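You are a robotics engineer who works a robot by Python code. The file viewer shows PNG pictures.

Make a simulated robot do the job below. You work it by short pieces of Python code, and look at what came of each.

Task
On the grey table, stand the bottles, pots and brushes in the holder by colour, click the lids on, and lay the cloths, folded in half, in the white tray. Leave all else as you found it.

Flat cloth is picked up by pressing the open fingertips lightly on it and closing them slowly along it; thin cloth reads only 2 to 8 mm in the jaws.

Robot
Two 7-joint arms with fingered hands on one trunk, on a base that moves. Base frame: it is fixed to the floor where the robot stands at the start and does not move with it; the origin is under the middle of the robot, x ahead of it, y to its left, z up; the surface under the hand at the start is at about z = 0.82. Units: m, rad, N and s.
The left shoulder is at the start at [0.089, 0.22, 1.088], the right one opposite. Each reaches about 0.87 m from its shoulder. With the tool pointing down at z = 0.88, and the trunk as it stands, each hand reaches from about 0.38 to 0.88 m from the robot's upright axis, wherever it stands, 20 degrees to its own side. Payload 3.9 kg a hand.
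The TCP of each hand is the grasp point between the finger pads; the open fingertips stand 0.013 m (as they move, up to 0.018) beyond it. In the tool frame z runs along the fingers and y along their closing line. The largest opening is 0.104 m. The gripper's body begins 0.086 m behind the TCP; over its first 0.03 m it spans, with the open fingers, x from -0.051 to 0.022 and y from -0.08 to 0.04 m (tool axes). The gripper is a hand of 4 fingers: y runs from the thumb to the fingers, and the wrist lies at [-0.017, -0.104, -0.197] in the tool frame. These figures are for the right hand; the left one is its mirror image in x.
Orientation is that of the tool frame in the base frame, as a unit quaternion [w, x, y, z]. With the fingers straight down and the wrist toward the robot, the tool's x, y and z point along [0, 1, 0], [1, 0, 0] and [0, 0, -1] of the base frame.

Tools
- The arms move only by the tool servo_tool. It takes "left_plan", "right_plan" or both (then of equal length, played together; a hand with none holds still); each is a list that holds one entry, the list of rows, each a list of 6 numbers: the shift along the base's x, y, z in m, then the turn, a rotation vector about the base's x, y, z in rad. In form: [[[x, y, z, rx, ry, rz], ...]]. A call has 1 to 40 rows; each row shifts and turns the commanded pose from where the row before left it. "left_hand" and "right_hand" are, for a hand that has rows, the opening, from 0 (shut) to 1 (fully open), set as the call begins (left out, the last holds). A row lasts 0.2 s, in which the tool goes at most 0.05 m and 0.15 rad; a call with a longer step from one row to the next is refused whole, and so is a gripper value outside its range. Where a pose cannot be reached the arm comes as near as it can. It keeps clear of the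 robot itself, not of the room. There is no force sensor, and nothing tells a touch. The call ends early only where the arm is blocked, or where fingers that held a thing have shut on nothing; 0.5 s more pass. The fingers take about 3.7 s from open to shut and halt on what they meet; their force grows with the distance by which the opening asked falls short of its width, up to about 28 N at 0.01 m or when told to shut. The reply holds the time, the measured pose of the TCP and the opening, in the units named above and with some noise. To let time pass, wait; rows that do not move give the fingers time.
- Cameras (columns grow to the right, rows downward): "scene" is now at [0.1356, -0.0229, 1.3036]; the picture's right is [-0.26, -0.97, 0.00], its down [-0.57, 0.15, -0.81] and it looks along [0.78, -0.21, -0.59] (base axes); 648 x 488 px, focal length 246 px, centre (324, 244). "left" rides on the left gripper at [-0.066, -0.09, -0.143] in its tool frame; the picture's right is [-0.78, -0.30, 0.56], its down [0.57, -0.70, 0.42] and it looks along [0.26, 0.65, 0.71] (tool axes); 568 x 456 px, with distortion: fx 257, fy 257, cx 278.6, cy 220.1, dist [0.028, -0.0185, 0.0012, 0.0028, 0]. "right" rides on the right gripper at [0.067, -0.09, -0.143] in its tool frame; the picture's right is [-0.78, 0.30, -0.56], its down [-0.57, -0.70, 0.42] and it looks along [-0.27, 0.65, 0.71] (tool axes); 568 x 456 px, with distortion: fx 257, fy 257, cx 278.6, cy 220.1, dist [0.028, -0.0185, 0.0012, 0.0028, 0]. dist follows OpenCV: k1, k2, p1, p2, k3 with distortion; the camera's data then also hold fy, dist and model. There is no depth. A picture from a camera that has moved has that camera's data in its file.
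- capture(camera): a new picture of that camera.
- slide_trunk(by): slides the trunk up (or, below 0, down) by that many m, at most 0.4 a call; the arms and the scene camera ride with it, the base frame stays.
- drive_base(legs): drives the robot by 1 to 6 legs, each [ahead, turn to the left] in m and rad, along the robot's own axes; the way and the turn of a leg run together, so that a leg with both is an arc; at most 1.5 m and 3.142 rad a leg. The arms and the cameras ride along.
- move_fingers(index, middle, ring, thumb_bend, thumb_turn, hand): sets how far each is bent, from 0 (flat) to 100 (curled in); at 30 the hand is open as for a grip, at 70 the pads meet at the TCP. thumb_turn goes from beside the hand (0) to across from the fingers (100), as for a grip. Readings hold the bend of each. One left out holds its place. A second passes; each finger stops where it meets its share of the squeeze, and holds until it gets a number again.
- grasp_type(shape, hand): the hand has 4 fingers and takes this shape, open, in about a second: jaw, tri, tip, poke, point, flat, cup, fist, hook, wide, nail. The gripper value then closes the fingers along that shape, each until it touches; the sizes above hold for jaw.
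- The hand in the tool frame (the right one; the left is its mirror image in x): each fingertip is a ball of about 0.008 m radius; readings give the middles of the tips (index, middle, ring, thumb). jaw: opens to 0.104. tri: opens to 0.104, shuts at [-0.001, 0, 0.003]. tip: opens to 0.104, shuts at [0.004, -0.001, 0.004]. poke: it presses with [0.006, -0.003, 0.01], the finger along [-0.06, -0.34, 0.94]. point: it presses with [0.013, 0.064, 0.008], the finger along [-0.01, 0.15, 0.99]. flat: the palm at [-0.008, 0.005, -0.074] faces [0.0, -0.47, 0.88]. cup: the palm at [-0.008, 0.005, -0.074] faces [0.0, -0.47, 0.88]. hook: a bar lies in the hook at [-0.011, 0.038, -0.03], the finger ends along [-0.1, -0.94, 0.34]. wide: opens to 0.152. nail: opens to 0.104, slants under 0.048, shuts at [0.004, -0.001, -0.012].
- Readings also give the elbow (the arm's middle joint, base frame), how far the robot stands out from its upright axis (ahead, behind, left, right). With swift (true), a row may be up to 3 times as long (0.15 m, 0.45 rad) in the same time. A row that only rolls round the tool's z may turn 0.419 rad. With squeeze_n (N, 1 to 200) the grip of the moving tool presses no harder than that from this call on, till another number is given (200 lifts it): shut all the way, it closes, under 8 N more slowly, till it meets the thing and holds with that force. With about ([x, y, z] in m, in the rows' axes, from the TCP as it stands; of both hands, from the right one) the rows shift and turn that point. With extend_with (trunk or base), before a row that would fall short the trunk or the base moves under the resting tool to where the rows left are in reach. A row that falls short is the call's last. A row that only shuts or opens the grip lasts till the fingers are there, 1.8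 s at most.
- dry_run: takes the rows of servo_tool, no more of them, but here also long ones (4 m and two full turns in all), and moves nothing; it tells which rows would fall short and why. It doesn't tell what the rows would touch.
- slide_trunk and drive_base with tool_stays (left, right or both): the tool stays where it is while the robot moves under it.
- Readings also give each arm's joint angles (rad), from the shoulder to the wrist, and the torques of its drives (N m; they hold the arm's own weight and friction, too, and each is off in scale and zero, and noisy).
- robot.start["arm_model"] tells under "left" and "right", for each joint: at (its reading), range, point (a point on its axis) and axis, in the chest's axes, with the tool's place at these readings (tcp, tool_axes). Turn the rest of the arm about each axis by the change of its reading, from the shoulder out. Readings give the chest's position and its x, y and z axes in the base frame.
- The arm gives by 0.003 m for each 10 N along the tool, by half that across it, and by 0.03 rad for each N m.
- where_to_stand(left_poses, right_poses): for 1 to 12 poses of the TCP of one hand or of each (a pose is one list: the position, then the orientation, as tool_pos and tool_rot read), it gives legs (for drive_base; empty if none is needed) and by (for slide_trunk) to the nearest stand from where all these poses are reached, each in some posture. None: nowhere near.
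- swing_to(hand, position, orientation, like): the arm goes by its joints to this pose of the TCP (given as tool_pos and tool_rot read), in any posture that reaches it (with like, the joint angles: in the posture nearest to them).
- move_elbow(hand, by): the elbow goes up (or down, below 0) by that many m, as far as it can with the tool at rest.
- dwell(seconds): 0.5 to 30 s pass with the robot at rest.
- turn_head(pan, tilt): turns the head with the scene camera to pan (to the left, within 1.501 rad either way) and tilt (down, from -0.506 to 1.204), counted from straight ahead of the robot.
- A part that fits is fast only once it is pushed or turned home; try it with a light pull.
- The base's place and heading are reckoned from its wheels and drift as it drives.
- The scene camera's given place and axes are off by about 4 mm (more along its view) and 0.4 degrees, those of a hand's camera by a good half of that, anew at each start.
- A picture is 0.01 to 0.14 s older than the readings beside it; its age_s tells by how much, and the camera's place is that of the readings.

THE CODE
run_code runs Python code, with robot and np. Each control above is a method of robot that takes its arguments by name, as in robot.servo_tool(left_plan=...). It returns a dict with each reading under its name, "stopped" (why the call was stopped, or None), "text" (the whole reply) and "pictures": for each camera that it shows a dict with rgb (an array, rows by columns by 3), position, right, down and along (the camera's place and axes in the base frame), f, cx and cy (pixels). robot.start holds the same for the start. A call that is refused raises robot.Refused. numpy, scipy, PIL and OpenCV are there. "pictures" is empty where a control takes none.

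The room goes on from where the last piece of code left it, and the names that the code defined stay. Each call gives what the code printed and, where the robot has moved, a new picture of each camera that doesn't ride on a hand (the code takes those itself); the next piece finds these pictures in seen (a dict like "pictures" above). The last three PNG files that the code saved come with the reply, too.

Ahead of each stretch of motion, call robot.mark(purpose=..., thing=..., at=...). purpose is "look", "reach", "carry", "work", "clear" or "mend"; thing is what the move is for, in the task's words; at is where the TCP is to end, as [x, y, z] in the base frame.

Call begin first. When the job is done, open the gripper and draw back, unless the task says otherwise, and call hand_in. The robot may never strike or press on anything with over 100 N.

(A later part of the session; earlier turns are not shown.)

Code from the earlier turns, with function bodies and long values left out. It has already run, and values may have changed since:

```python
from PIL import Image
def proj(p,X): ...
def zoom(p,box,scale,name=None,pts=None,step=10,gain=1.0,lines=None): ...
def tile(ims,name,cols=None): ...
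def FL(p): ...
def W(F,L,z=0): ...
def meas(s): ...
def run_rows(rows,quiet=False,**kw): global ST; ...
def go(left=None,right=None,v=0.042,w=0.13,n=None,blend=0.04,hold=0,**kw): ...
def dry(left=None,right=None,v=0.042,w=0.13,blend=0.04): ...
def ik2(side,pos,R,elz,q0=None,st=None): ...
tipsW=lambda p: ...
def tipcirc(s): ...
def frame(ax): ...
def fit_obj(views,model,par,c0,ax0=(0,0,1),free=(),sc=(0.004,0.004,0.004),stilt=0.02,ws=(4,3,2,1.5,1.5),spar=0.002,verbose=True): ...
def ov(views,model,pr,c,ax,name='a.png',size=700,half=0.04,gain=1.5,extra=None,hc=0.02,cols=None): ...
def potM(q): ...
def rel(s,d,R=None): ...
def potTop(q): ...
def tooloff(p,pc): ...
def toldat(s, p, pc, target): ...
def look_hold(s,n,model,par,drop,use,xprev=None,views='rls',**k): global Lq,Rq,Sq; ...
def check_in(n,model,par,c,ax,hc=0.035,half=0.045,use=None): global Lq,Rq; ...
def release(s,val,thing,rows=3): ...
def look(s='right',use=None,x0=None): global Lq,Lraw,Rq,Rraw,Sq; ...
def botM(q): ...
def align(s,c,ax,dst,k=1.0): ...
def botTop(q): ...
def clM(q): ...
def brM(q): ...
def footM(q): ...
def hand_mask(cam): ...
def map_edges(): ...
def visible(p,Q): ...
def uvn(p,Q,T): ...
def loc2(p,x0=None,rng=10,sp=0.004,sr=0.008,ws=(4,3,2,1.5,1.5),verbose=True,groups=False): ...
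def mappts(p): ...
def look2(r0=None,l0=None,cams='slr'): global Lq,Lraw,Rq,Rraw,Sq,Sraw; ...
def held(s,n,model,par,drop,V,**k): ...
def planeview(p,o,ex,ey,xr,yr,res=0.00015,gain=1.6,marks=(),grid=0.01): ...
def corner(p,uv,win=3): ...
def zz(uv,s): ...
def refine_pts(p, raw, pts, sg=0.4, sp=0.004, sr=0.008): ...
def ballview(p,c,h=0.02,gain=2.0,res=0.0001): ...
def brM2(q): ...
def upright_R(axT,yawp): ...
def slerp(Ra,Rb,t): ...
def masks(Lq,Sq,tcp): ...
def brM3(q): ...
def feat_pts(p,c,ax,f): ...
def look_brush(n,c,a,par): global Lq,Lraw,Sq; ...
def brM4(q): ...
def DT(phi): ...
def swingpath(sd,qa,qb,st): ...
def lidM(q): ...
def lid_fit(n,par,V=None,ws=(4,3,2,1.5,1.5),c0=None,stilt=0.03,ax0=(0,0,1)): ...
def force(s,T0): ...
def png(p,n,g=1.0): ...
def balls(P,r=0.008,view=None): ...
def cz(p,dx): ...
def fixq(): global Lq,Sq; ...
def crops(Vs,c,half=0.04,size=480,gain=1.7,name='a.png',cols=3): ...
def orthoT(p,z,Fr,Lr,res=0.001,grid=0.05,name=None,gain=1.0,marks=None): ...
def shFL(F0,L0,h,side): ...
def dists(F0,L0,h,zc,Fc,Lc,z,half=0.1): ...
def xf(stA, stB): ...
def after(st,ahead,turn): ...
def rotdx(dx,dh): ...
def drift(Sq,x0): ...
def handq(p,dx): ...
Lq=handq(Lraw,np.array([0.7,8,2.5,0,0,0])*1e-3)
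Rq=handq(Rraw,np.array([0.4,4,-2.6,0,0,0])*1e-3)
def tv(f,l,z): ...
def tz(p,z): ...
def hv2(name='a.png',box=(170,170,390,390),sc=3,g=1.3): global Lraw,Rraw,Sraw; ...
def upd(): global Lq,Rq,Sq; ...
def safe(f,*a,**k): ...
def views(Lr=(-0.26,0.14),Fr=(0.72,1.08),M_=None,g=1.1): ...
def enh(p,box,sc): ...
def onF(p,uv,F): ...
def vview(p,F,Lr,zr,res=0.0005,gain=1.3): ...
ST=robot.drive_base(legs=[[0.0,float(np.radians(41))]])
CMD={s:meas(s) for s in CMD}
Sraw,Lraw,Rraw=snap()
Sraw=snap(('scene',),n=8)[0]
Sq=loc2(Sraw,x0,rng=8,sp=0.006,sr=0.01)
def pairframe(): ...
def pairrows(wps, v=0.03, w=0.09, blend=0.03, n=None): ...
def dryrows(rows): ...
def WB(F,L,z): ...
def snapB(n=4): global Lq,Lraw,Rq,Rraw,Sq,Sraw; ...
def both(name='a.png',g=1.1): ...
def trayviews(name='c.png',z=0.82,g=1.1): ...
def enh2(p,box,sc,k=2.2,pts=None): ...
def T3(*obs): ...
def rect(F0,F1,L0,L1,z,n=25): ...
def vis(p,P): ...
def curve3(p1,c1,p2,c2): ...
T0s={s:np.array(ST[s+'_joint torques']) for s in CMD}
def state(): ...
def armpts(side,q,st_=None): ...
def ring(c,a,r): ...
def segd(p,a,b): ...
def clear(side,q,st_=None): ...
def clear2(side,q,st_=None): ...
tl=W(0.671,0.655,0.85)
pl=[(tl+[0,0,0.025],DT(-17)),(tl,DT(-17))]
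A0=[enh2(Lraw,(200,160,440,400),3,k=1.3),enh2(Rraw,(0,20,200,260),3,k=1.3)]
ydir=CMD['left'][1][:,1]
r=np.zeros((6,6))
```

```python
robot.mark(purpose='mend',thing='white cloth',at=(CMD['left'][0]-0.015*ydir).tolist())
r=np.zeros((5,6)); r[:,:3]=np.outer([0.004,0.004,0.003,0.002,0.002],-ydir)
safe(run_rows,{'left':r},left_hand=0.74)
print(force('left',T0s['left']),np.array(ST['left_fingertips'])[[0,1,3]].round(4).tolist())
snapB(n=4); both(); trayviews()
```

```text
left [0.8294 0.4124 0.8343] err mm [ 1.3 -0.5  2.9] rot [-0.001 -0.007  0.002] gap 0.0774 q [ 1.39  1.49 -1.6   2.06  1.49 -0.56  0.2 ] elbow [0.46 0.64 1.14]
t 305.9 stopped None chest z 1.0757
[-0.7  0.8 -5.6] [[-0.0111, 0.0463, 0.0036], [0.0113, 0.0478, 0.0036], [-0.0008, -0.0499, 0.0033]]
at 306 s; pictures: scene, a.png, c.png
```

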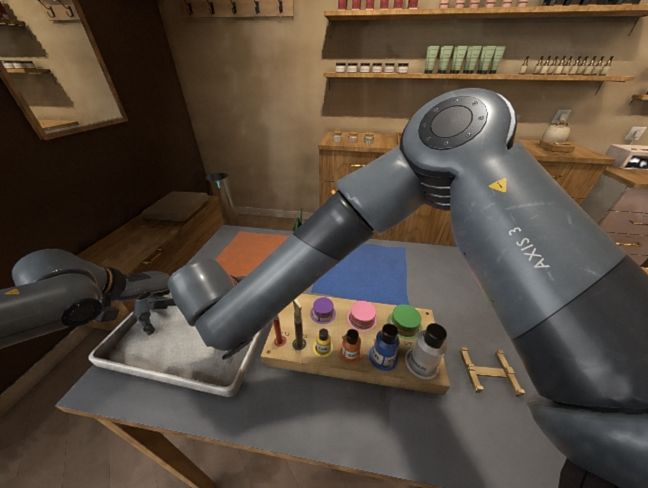

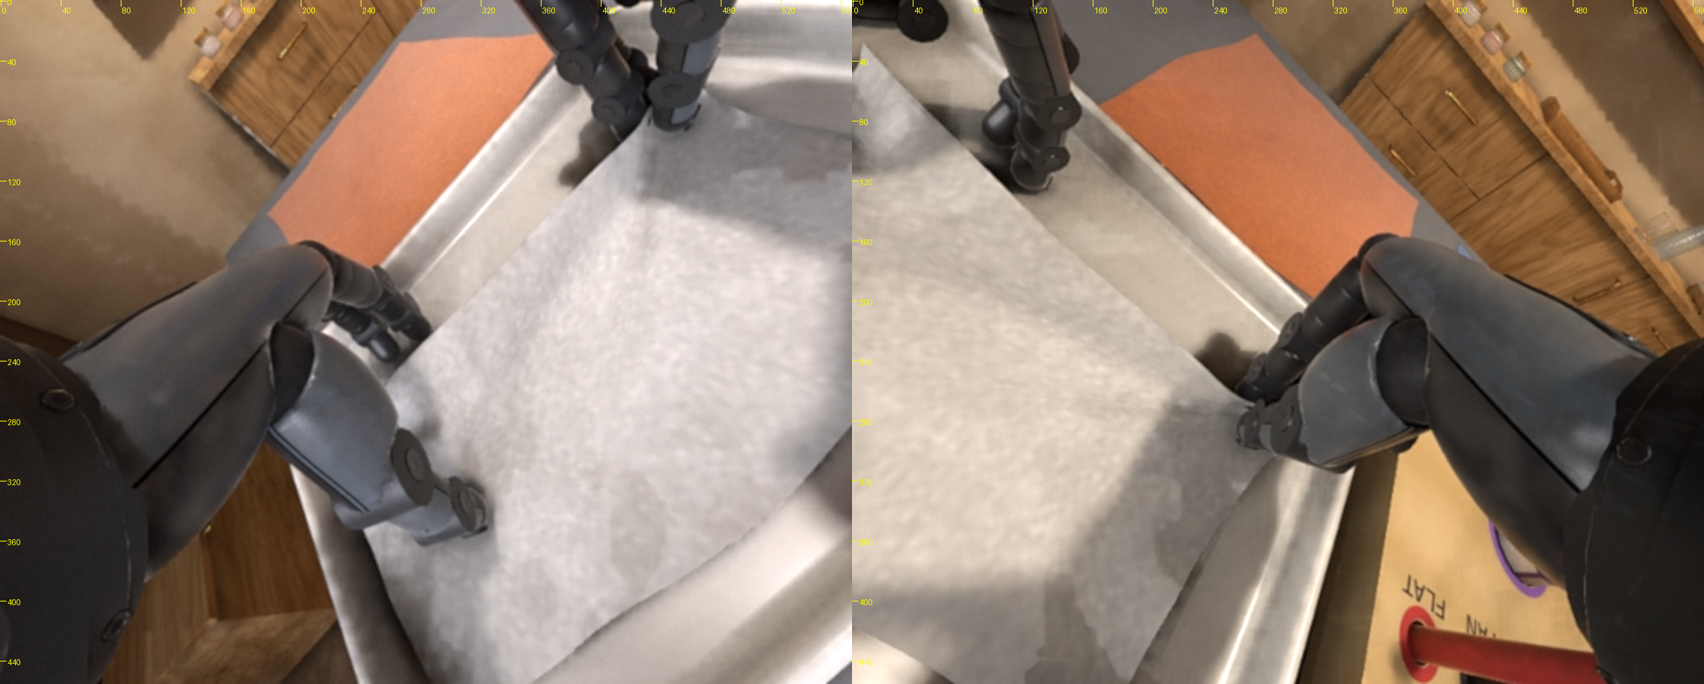

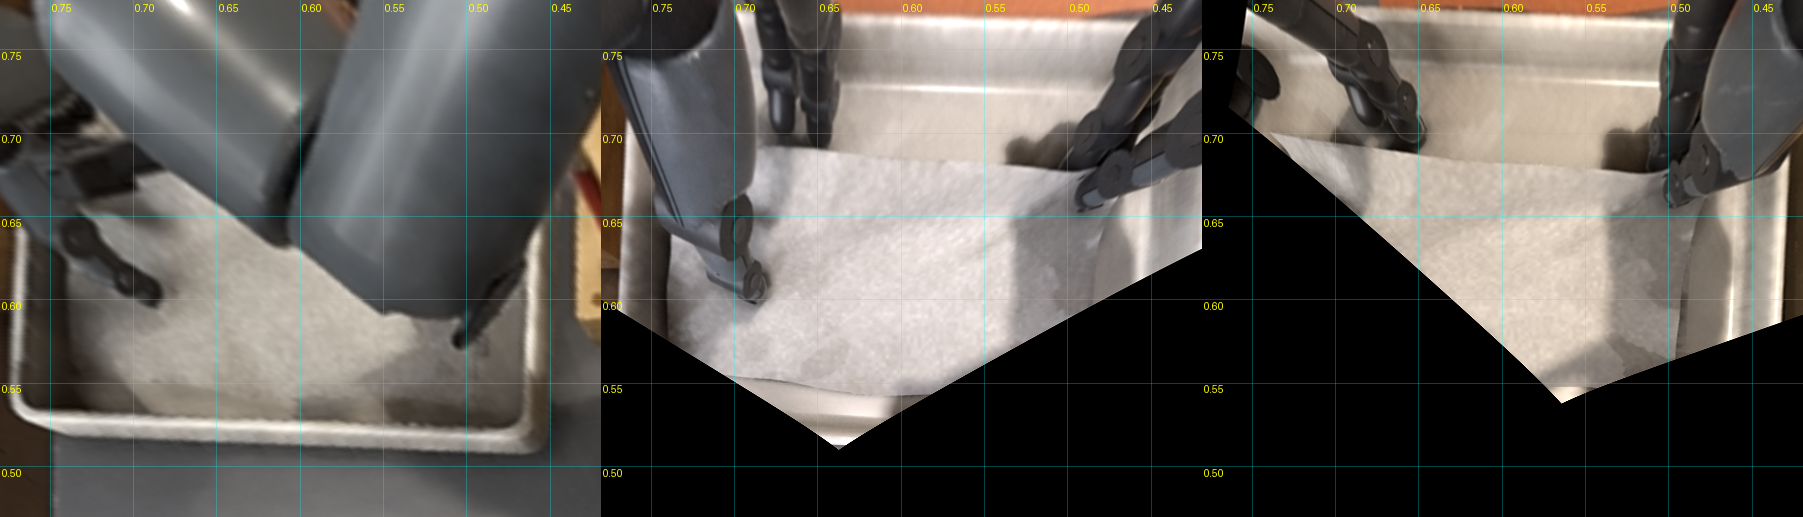

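```python
robot.mark(purpose='clear',thing='white cloth',at=(CMD['right'][0]+[0,0,0.08]).tolist())
safe(run_rows,{'left':np.array([[0,0,0.005,0,0,0],[0,0,0.01,0,0,0],[0,0,0.012,0,0,0]]),'right':np.array([[0,0,-0.002,0,0,0],[0,0,0,0,0,0],[0,0,0,0,0,0]])},right_hand=0.2,quiet=True)
safe(go,left=[rel('left',[0,0,0.03]),(W(0.665,0.675,0.94),DT(-8))],right=[rel('right',[0,0,0.045]),(W(0.668,0.495,0.945),DT(3))],v=0.025,blend=0.015,left_hand=0.48)
snapB(n=8); both(); trayviews()
zoom(Sraw,(70,270,290,420),5,name='b.png',gain=1.2,step=20)
```

```text
left [0.8521 0.4179 0.9402] err mm [0.9 1.5 0.2] rot [-0.     0.     0.002] gap 0.0496 q [ 1.56  1.52 -1.51  2.03  1.6  -0.78  0.34] elbow [0.45 0.64 1.18]
right [0.7949 0.2465 0.9457] err mm [0.6 0.9 0.7] rot [ 0.003 -0.     0.005] gap 0.0198 q [ 2.15  0.66 -1.82  2.    1.44 -1.31  2.12] elbow [ 0.62 -0.06  1.27]
t 308.9 stopped None chest z 1.0773
at 309 s; pictures: scene, a.png, c.png, b.png
```

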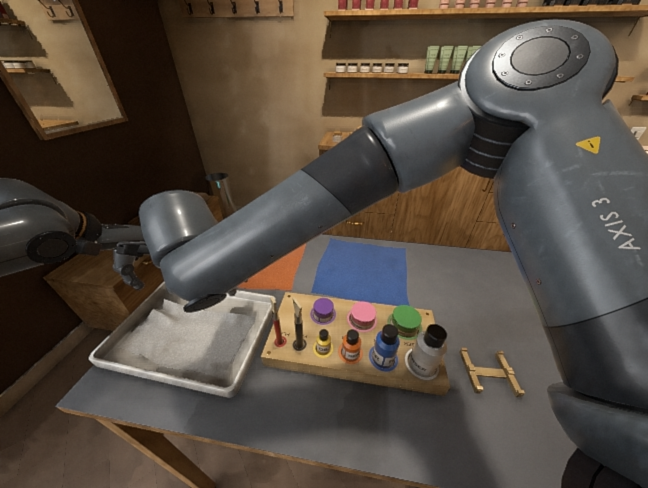

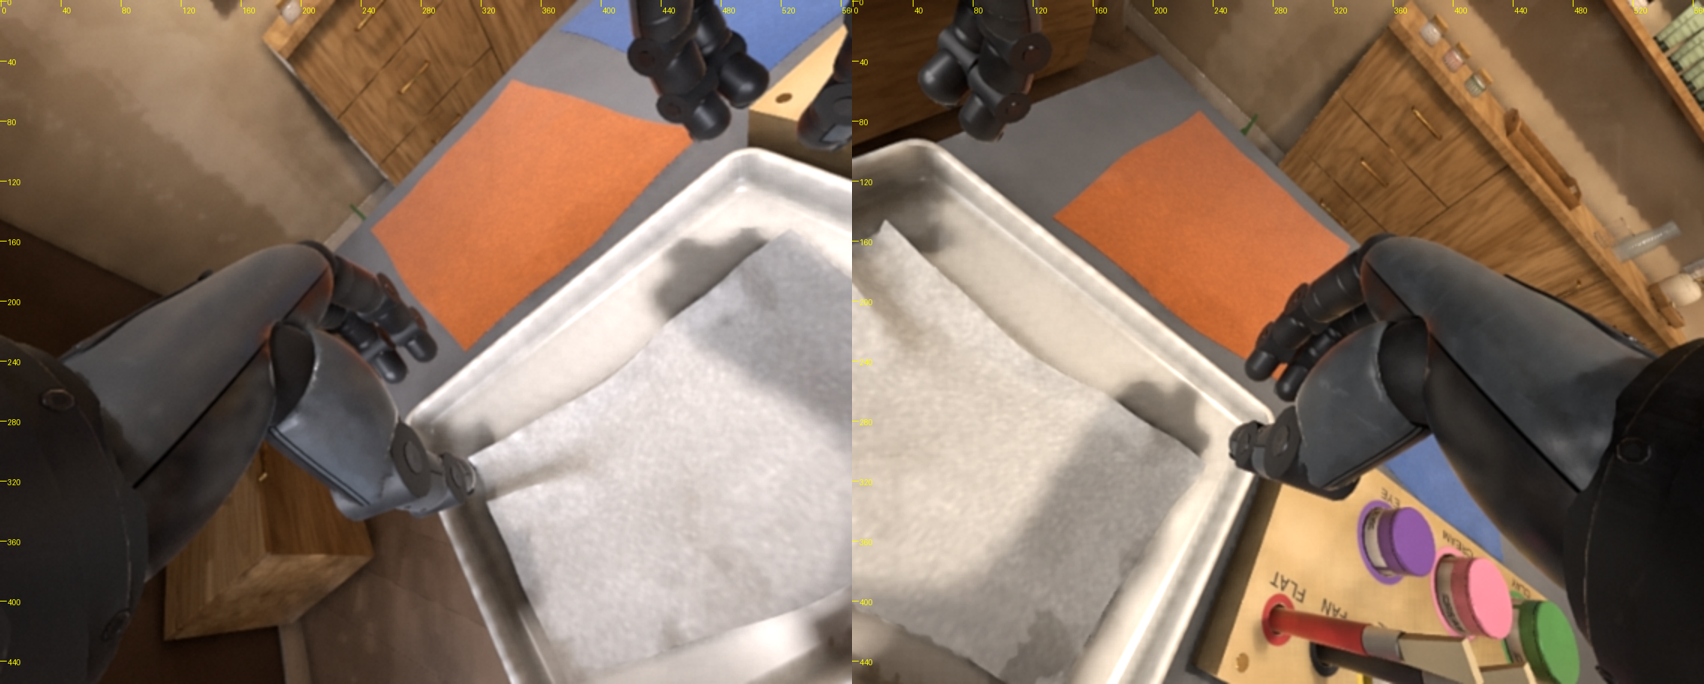

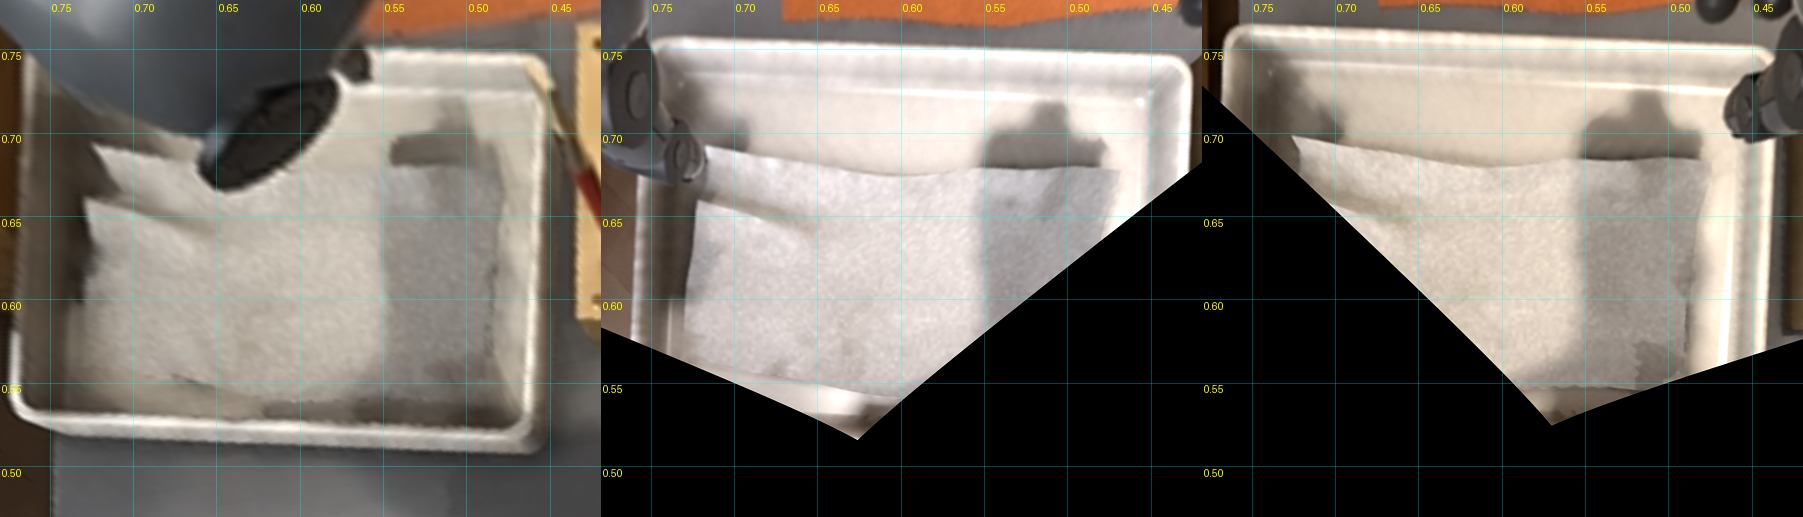

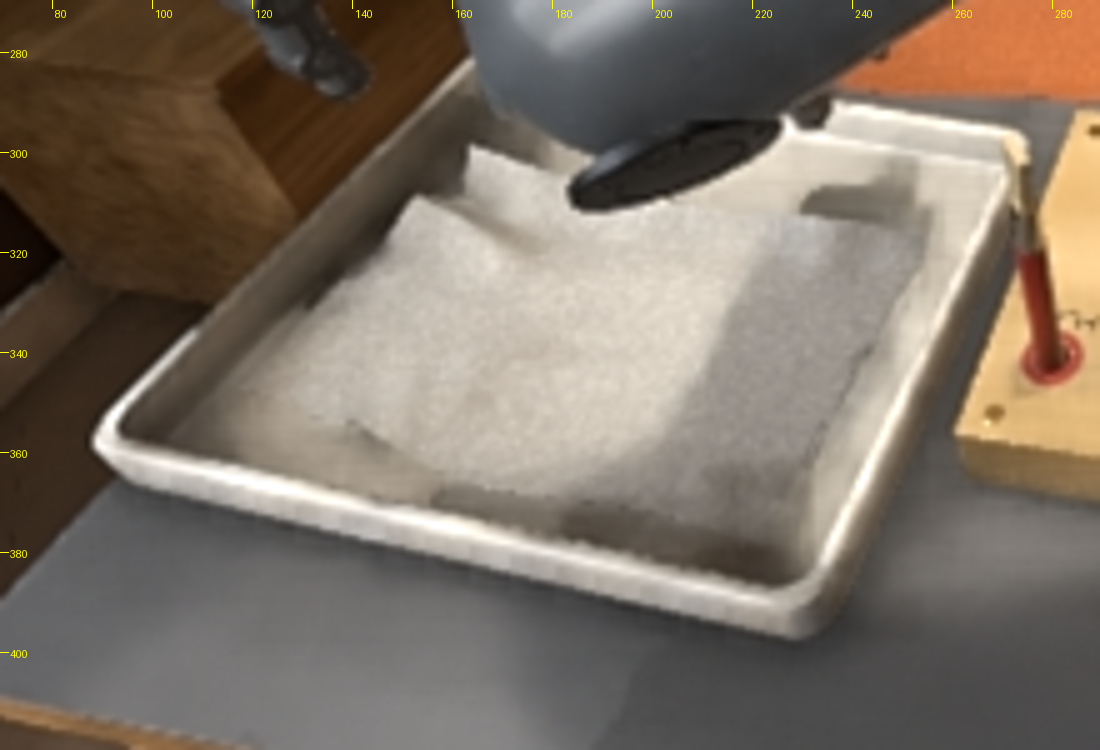

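```python
PO={'left':W(0.902,0.634,0),'right':W(0.909,0.444,0)}
pl=[(W(0.80,0.65,0.93),DT(-2)),(tz(PO['left'],0.875),DT(2))]; pr_=[(W(0.80,0.465,0.935),DT(2)),(tz(PO['right'],0.88),DT(2))]
dry(left=pl+[(tz(PO['left'],0.827),DT(2))],right=pr_+[(tz(PO['right'],0.832),DT(2))])
for ez in (1.24,1.18,1.12):
    qq,e,mm,el=ik2('right',tz(PO['right'],0.833),DT(2),ez,q0=np.array(ST['right_joint angles'])); print(ez,qq.round(2),round(e,4),el[2].round(3),clear2('right',qq))
qq,e,mm,el=ik2('left',tz(PO['left'],0.828),DT(2),1.1,q0=np.array(ST['left_joint angles'])); print(qq.round(2),round(e,4),el[2].round(3),clear2('left',qq))
```

```text
9 rows: every row is in reach
left fingertips at the last pose, as now bent (base frame): [[1.089, 0.281, 0.823], [1.096, 0.3, 0.823], [1.064, 0.331, 0.881], [1.029, 0.31, 0.824]]
right fingertips at the last pose, as now bent (base frame): [[1.025, 0.12, 0.828], [1.02, 0.102, 0.828], [0.989, 0.092, 0.887], [0.987, 0.124, 0.829]]
1.24 [ 2.1   0.36 -2.56  1.4   1.72 -0.57  1.77] 0.0 1.226 [0.148 0.083 0.08  0.214 0.197 0.153]
1.18 [ 1.84  0.61 -2.12  1.41  1.32 -0.89  1.75] 0.0 1.18 [0.157 0.087 0.08  0.152 0.156 0.153]
1.12 [ 1.58  0.69 -1.73  1.39  1.07 -1.11  1.64] 0.0 1.12 [0.12  0.086 0.08  0.092 0.11  0.153]
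[ 1.57  0.5  -1.72  0.84  1.73 -0.66  0.31] 0.0 1.1 [0.192 0.176 0.192 0.224 0.229 0.265]
at 309 s; pictures: scene
```

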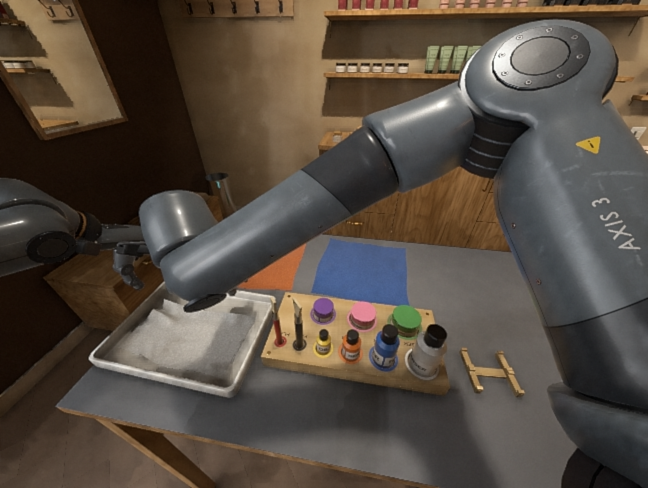

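```python
robot.mark(purpose='reach',thing='orange cloth',at=tz(PO['right'],0.834).tolist())
safe(go,left=pl,right=pr_,left_hand=0.46,right_hand=0.46,v=0.036)
print(clear2('right',np.array(ST['right_joint angles'])))
snapB(n=6); both()
tips=[tuple(FL(meas(s)[0]+tooloff(p,q))) for s,p,q in (('left',Lraw,Lq),('right',Rraw,Rq))]; print(np.round(tips,4))
MO=[(1.022,0.677),(1.028,0.428),(0.779,0.423),(0.769,0.671)]
tile([orthoT(v,0.815,(0.73,1.08),(0.37,0.77),0.00065,gain=1.2,marks=MO+tips) for v in (Sq,Lq,Rq)],'b.png')
```

```text
left [1.0617 0.2993 0.8756] err mm [0.5 0.2 0.6] rot [0.002 0.001 0.002] gap 0.0486 q [ 1.56  0.55 -1.52  0.87  1.59 -0.8   0.31] elbow [0.63 0.44 1.1 ]
right [1.0049 0.1178 0.8801] err mm [0.1 0.2 0.1] rot [-0.001  0.002 -0.001] gap 0.0467 q [ 1.87  0.68 -2.    1.43  1.35 -0.99  1.66] elbow [ 0.65 -0.09  1.19]
t 311.2 stopped None chest z 1.0755
[0.178 0.103 0.09  0.16  0.163 0.171]
[[0.9075 0.6425]
 [0.9137 0.4478]]
at 311 s; pictures: scene, a.png, b.png
```

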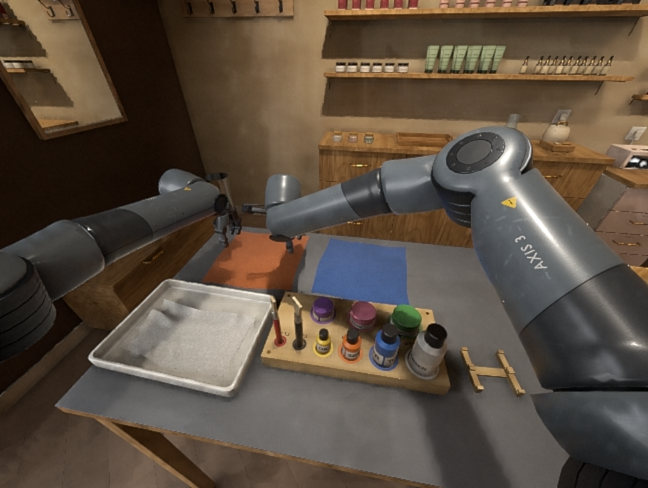

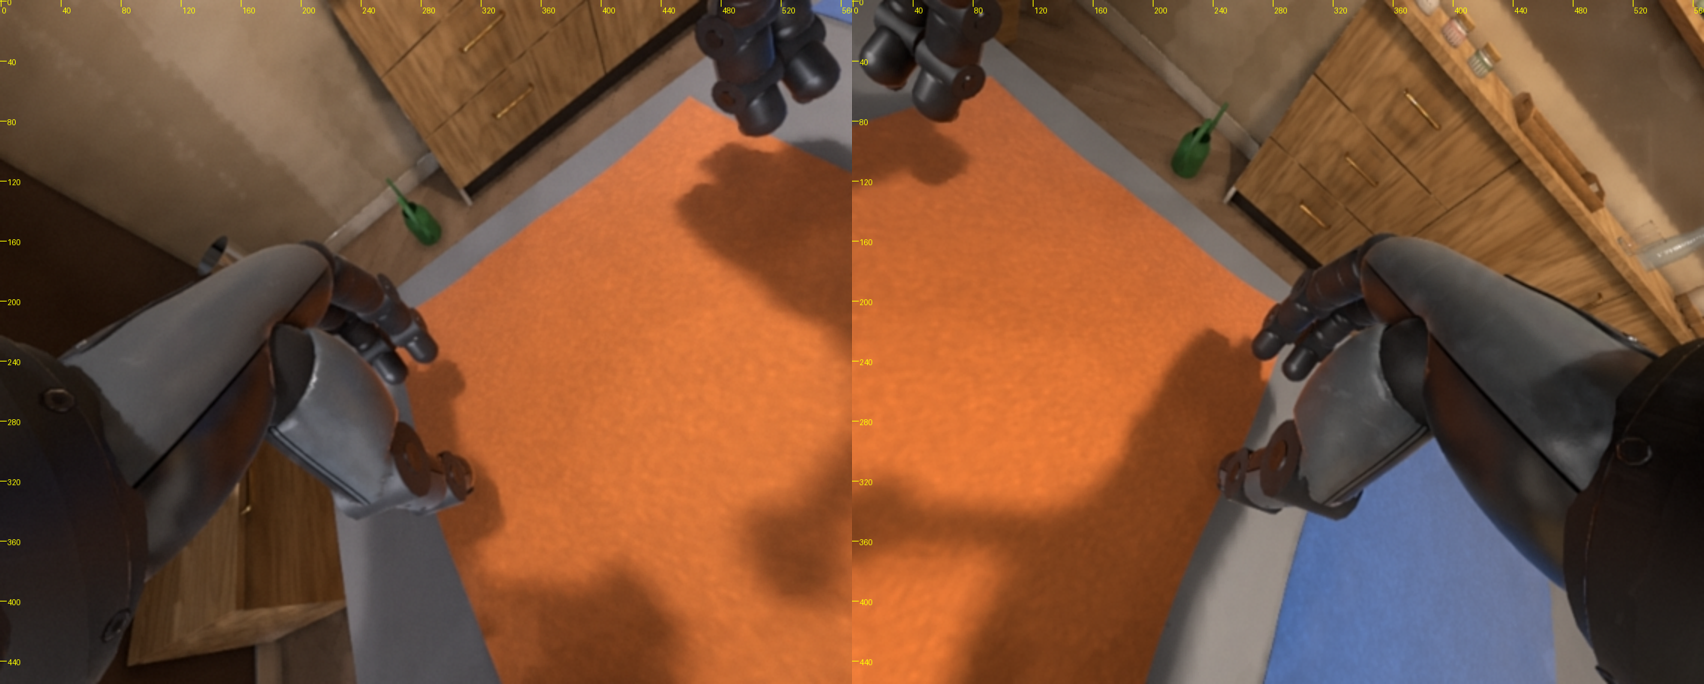

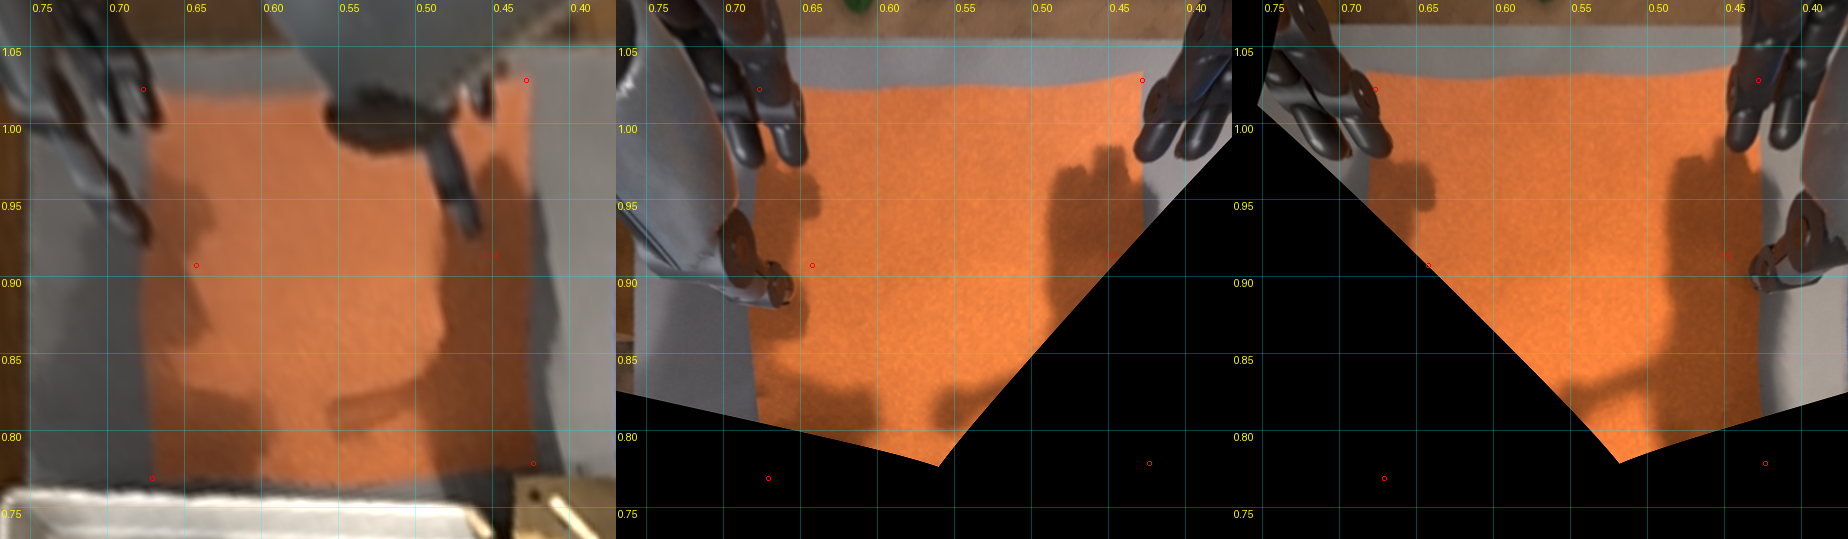

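```python
ims=[]
for s,p,q in (('left',Lraw,Lq),('right',Rraw,Rq)):
    P,R=meas(s); t=np.array(ST[s+'_fingertips'])[[0,1,3]]@R.T+P+tooloff(p,q)
    u=proj(Sq,P)[0]; ims.append(zoom(Sq,(int(u[0])-22,int(u[1])-22,int(u[0])+22,int(u[1])+22),16,pts=balls(t,view=Sq),gain=1.7,step=10))
tile(ims,'a.png')
```

```text
at 311 s; pictures: a.png
```

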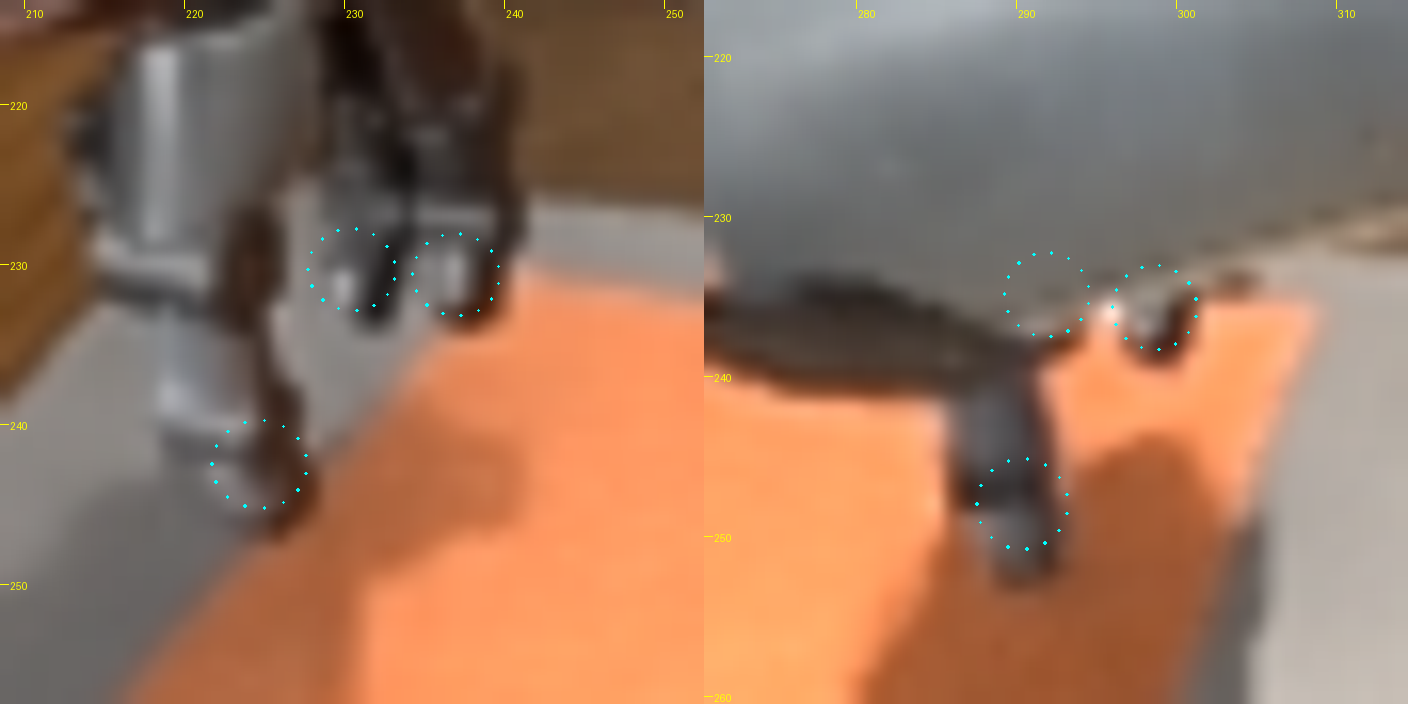

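```python
print({k:(FL(v[0]) if isinstance(v,(tuple,list)) else v) for k,v in CMD.items()})
```

```text
{'left': array([0.902, 0.634]), 'right': array([0.909, 0.444])}
at 311 s; pictures: none, as the robot has not moved
```

```python
snapB(4)
for s in CMD: print(s, FL(CMD[s][0]), CMD[s][0][2], np.round(CMD[s][1],3).tolist())
state()
mk=[tuple(FL(CMD[s][0])) for s in CMD]
ims=[orthoT(v,0.816,(0.72,1.08),(0.38,0.72),0.0006,gain=1.1,marks=mk) for v in (Sq,Lq,Rq)]
tile(ims,'a.png')
both('b.png')
Image.fromarray(np.asarray(Sraw['rgb']).astype(np.uint8)).resize((1296,976),Image.LANCZOS).save('c.png')
```

```text
left [0.902 0.634] 0.875 [[0.298, 0.954, -0.0], [0.954, -0.298, 0.0], [0.0, 0.0, -1.0]]
right [0.909 0.444] 0.88 [[0.298, 0.954, -0.0], [0.954, -0.298, 0.0], [0.0, 0.0, -1.0]]
left [-6.   1.4 10.5] 0.0486 [51.0, 52.0, 95.0, 51.0, 100.0] [[-0.01, 0.0319, 0.0033], [0.0112, 0.0317, 0.004], [0.0001, -0.0331, 0.0031]]
right [-0.3  3.2  7.2] 0.0467 [51.0, 51.0, 95.0, 52.0, 100.0] [[0.0102, 0.0317, 0.0035], [-0.0107, 0.0314, 0.0043], [-0.0001, -0.033, 0.0037]]
at 311 s; pictures: a.png, b.png, c.png
```

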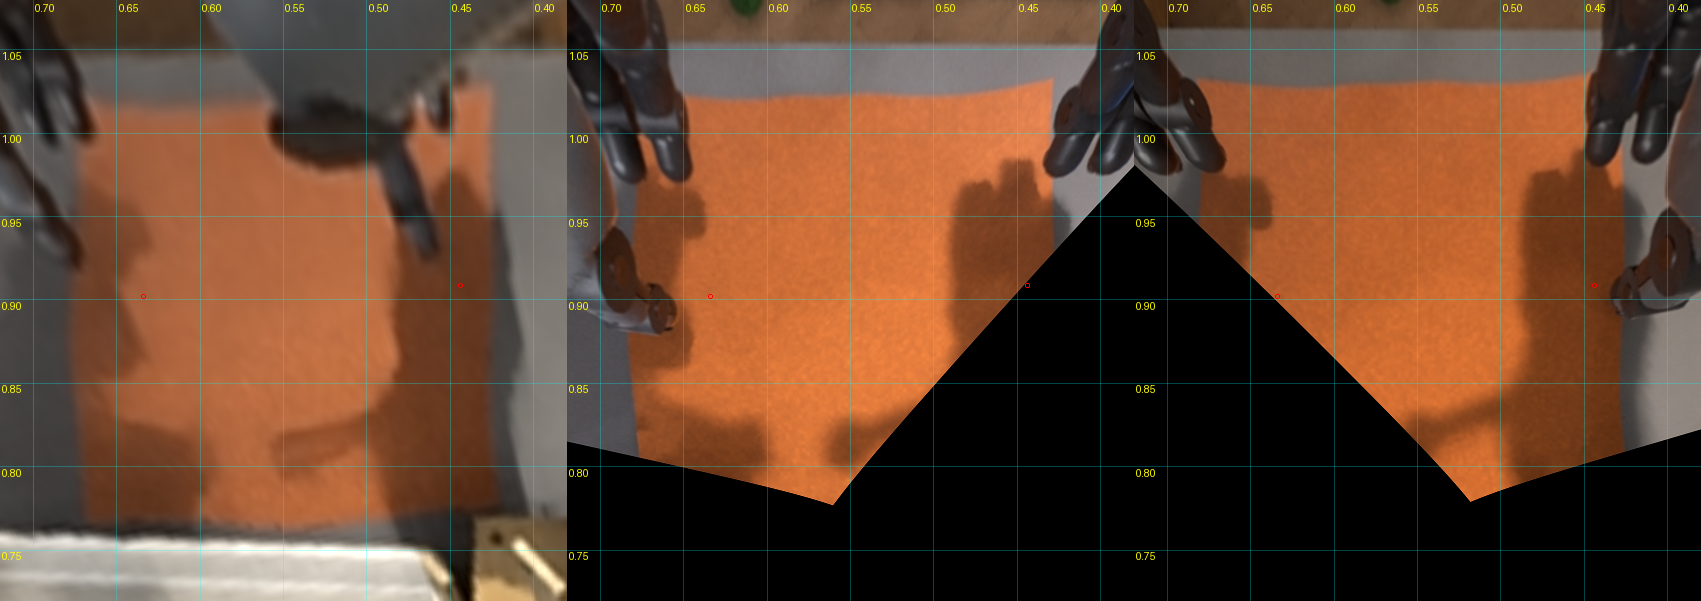

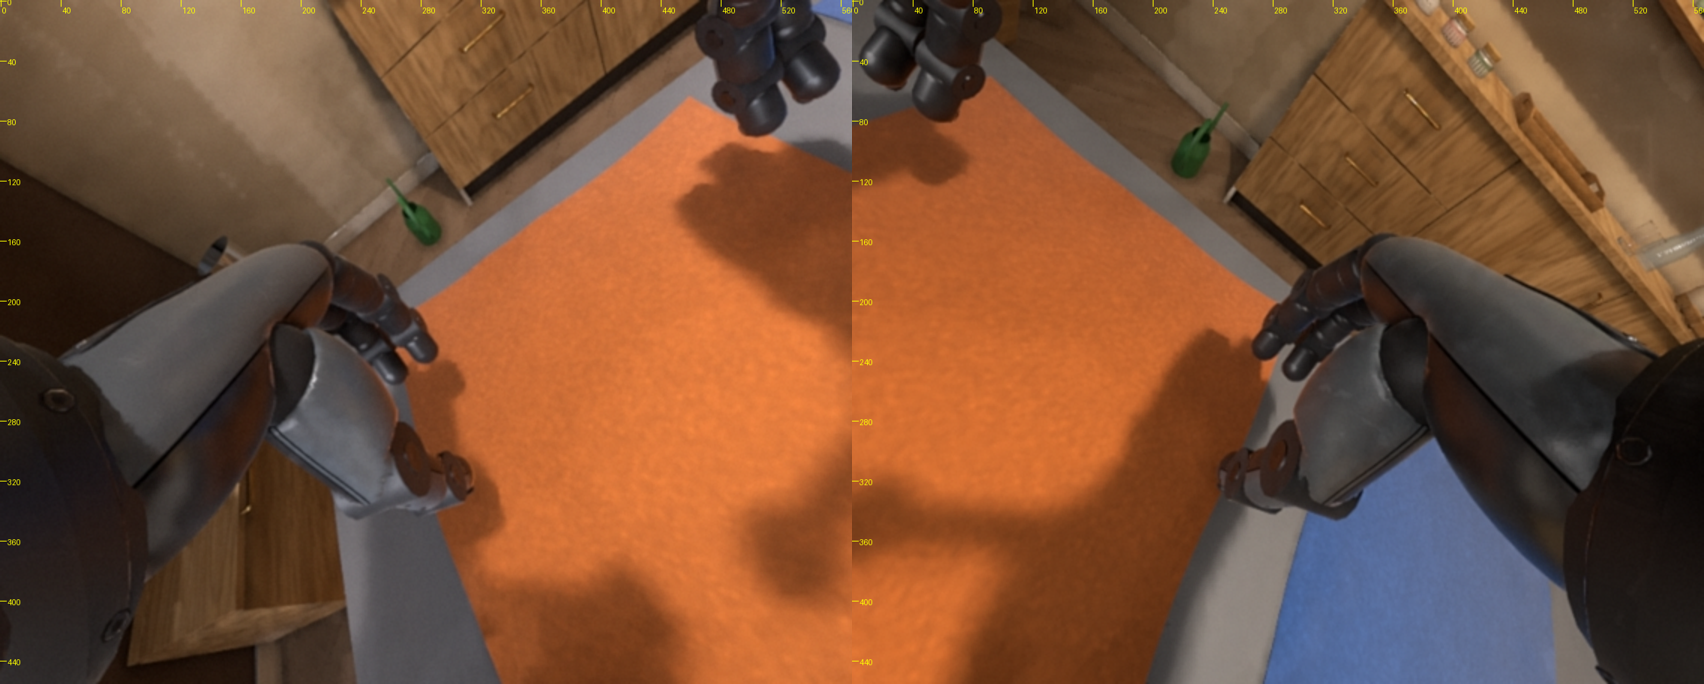

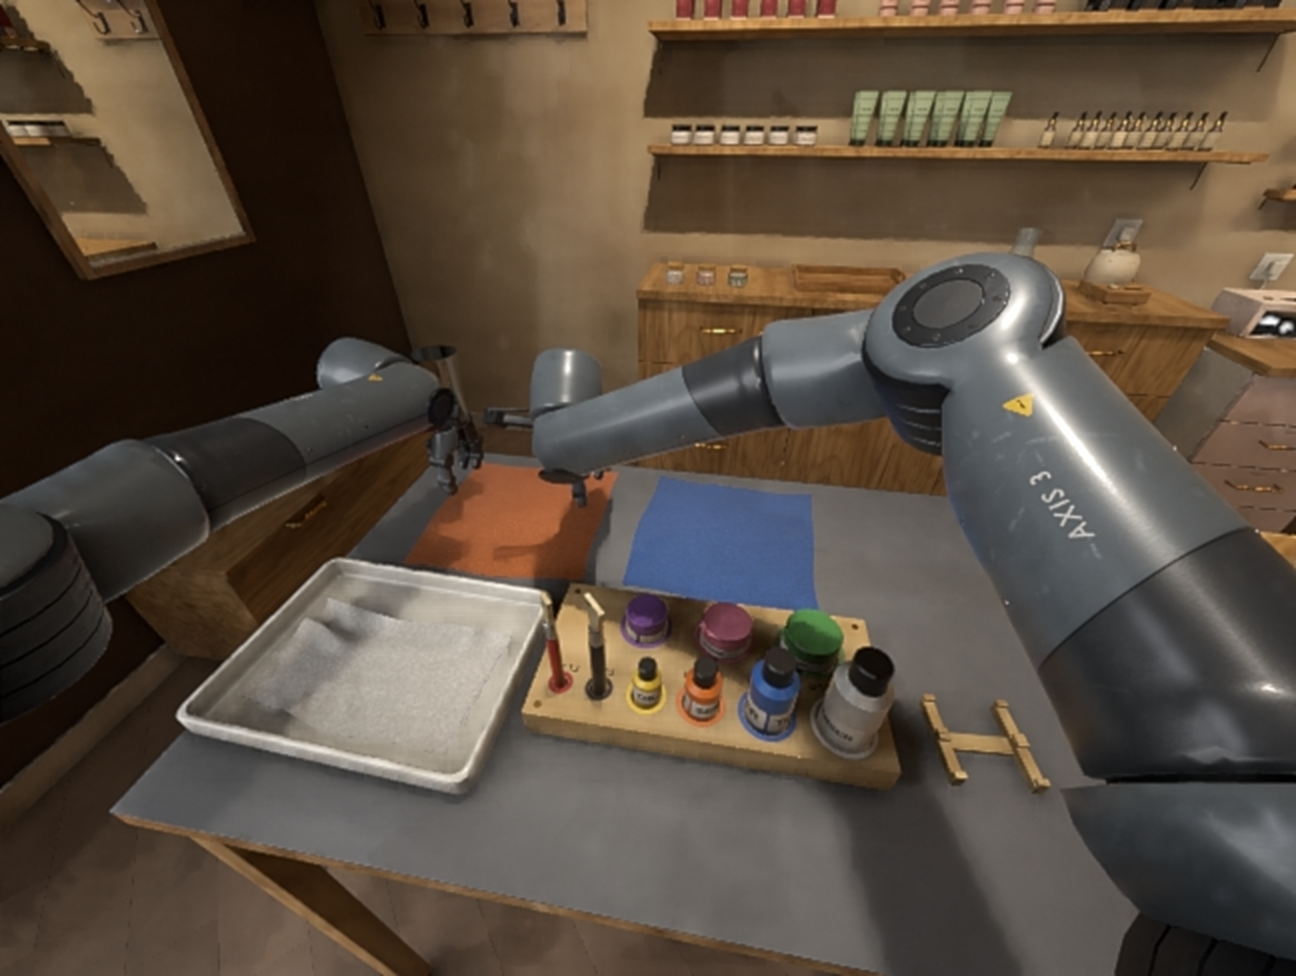

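```python
robot.mark(purpose="reach",thing="orange cloth",at=W(0.905,0.634,0.8277).tolist())
safe(go,left=[(W(0.905,0.634,0.836),None)],right=[(W(0.913,0.444,0.842),None)],v=0.015,quiet=True) if False else None
l0,r0=CMD['left'][0].copy(),CMD['right'][0].copy()
l1,r1=W(0.905,0.634,0.8287),W(0.913,0.444,0.8346)
fr=np.array([0.3,0.58,0.78,0.9,0.96,1.0])
def rowsto(a,b,fr,frxy=None):
    frxy=fr if frxy is None else frxy
    P=np.array([np.r_[a[:2]+(b-a)[:2]*g,a[2]+(b-a)[2]*f] for f,g in zip(np.r_[0,fr],np.r_[0,frxy])])
    return np.c_[np.diff(P,axis=0),np.zeros((len(fr),3))]
fxy=np.array([0.45,0.8,1,1,1,1])
safe(run_rows,{'left':rowsto(l0,l1,fr,fxy),'right':rowsto(r0,r1,fr,fxy)})
state()
snapB(3); both('b.png')
```

```text
left [1.065  0.2989 0.8304] err mm [1.  0.8 1.7] rot [ 0.003 -0.     0.002] gap 0.0483 q [ 1.49  0.48 -1.52  0.79  1.56 -0.74  0.29] elbow [0.63 0.43 1.08]
right [1.009  0.1167 0.8356] err mm [0.4 0.5 1. ] rot [-0.001  0.002 -0.004] gap 0.0467 q [ 1.78  0.64 -2.02  1.38  1.28 -0.95  1.7 ] elbow [ 0.66 -0.09  1.17]
t 312.6 stopped None chest z 1.0755
left [-3.9  0.4  8.2] 0.0483 [52.0, 52.0, 95.0, 51.0, 100.0] [[-0.0105, 0.0308, 0.0042], [0.0106, 0.0312, 0.0047], [0.0001, -0.0331, 0.0031]]
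right [-0.5  2.8  6.9] 0.0467 [51.0, 52.0, 95.0, 52.0, 100.0] [[0.0102, 0.0317, 0.0035], [-0.0107, 0.0314, 0.0043], [-0.0001, -0.033, 0.0037]]
at 313 s; pictures: scene, b.png
```

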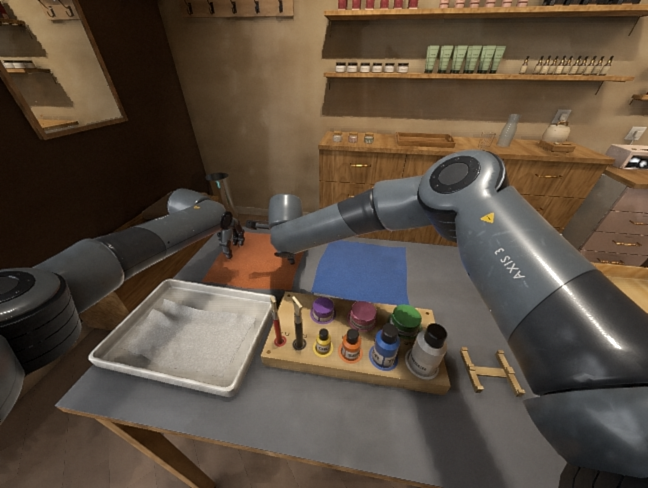

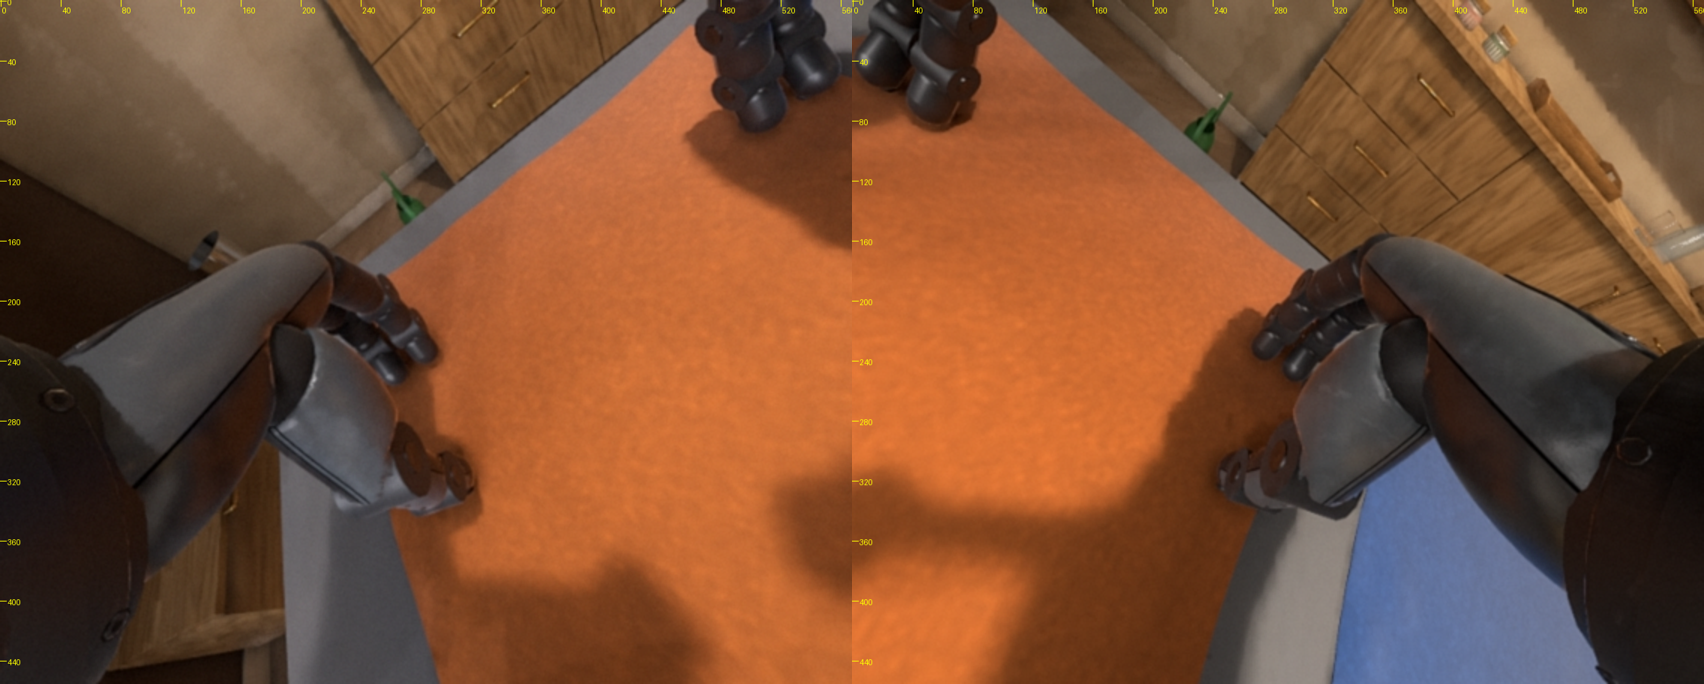

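```python
snapB(8)
tile([zoom(Lraw,(220,180,340,360),4,gain=1.6,step=20),zoom(Rraw,(0,0,120,180),4,gain=1.6,step=20),zoom(Rraw,(220,180,340,360),4,gain=1.6,step=20),zoom(Lraw,(448,0,568,180),4,gain=1.6,step=20)],'b.png')
for s in CMD:
    p,R=meas(s); print(s,(p-CMD[s][0])*1000)
import os; print(sorted(os.listdir('.'))[-30:])
```

```text
left [1.00107657 0.76028286 1.7       ]
right [0.43901467 0.46859773 1.        ]
['.link', '.mark', '.new', '.shown', 'a.png', 'b.png', 'c.png', 'l.png', 'now.json', 'o.png', 'pics', 'printed.txt', 'r.png', 's.png']
at 313 s; pictures: b.png
```

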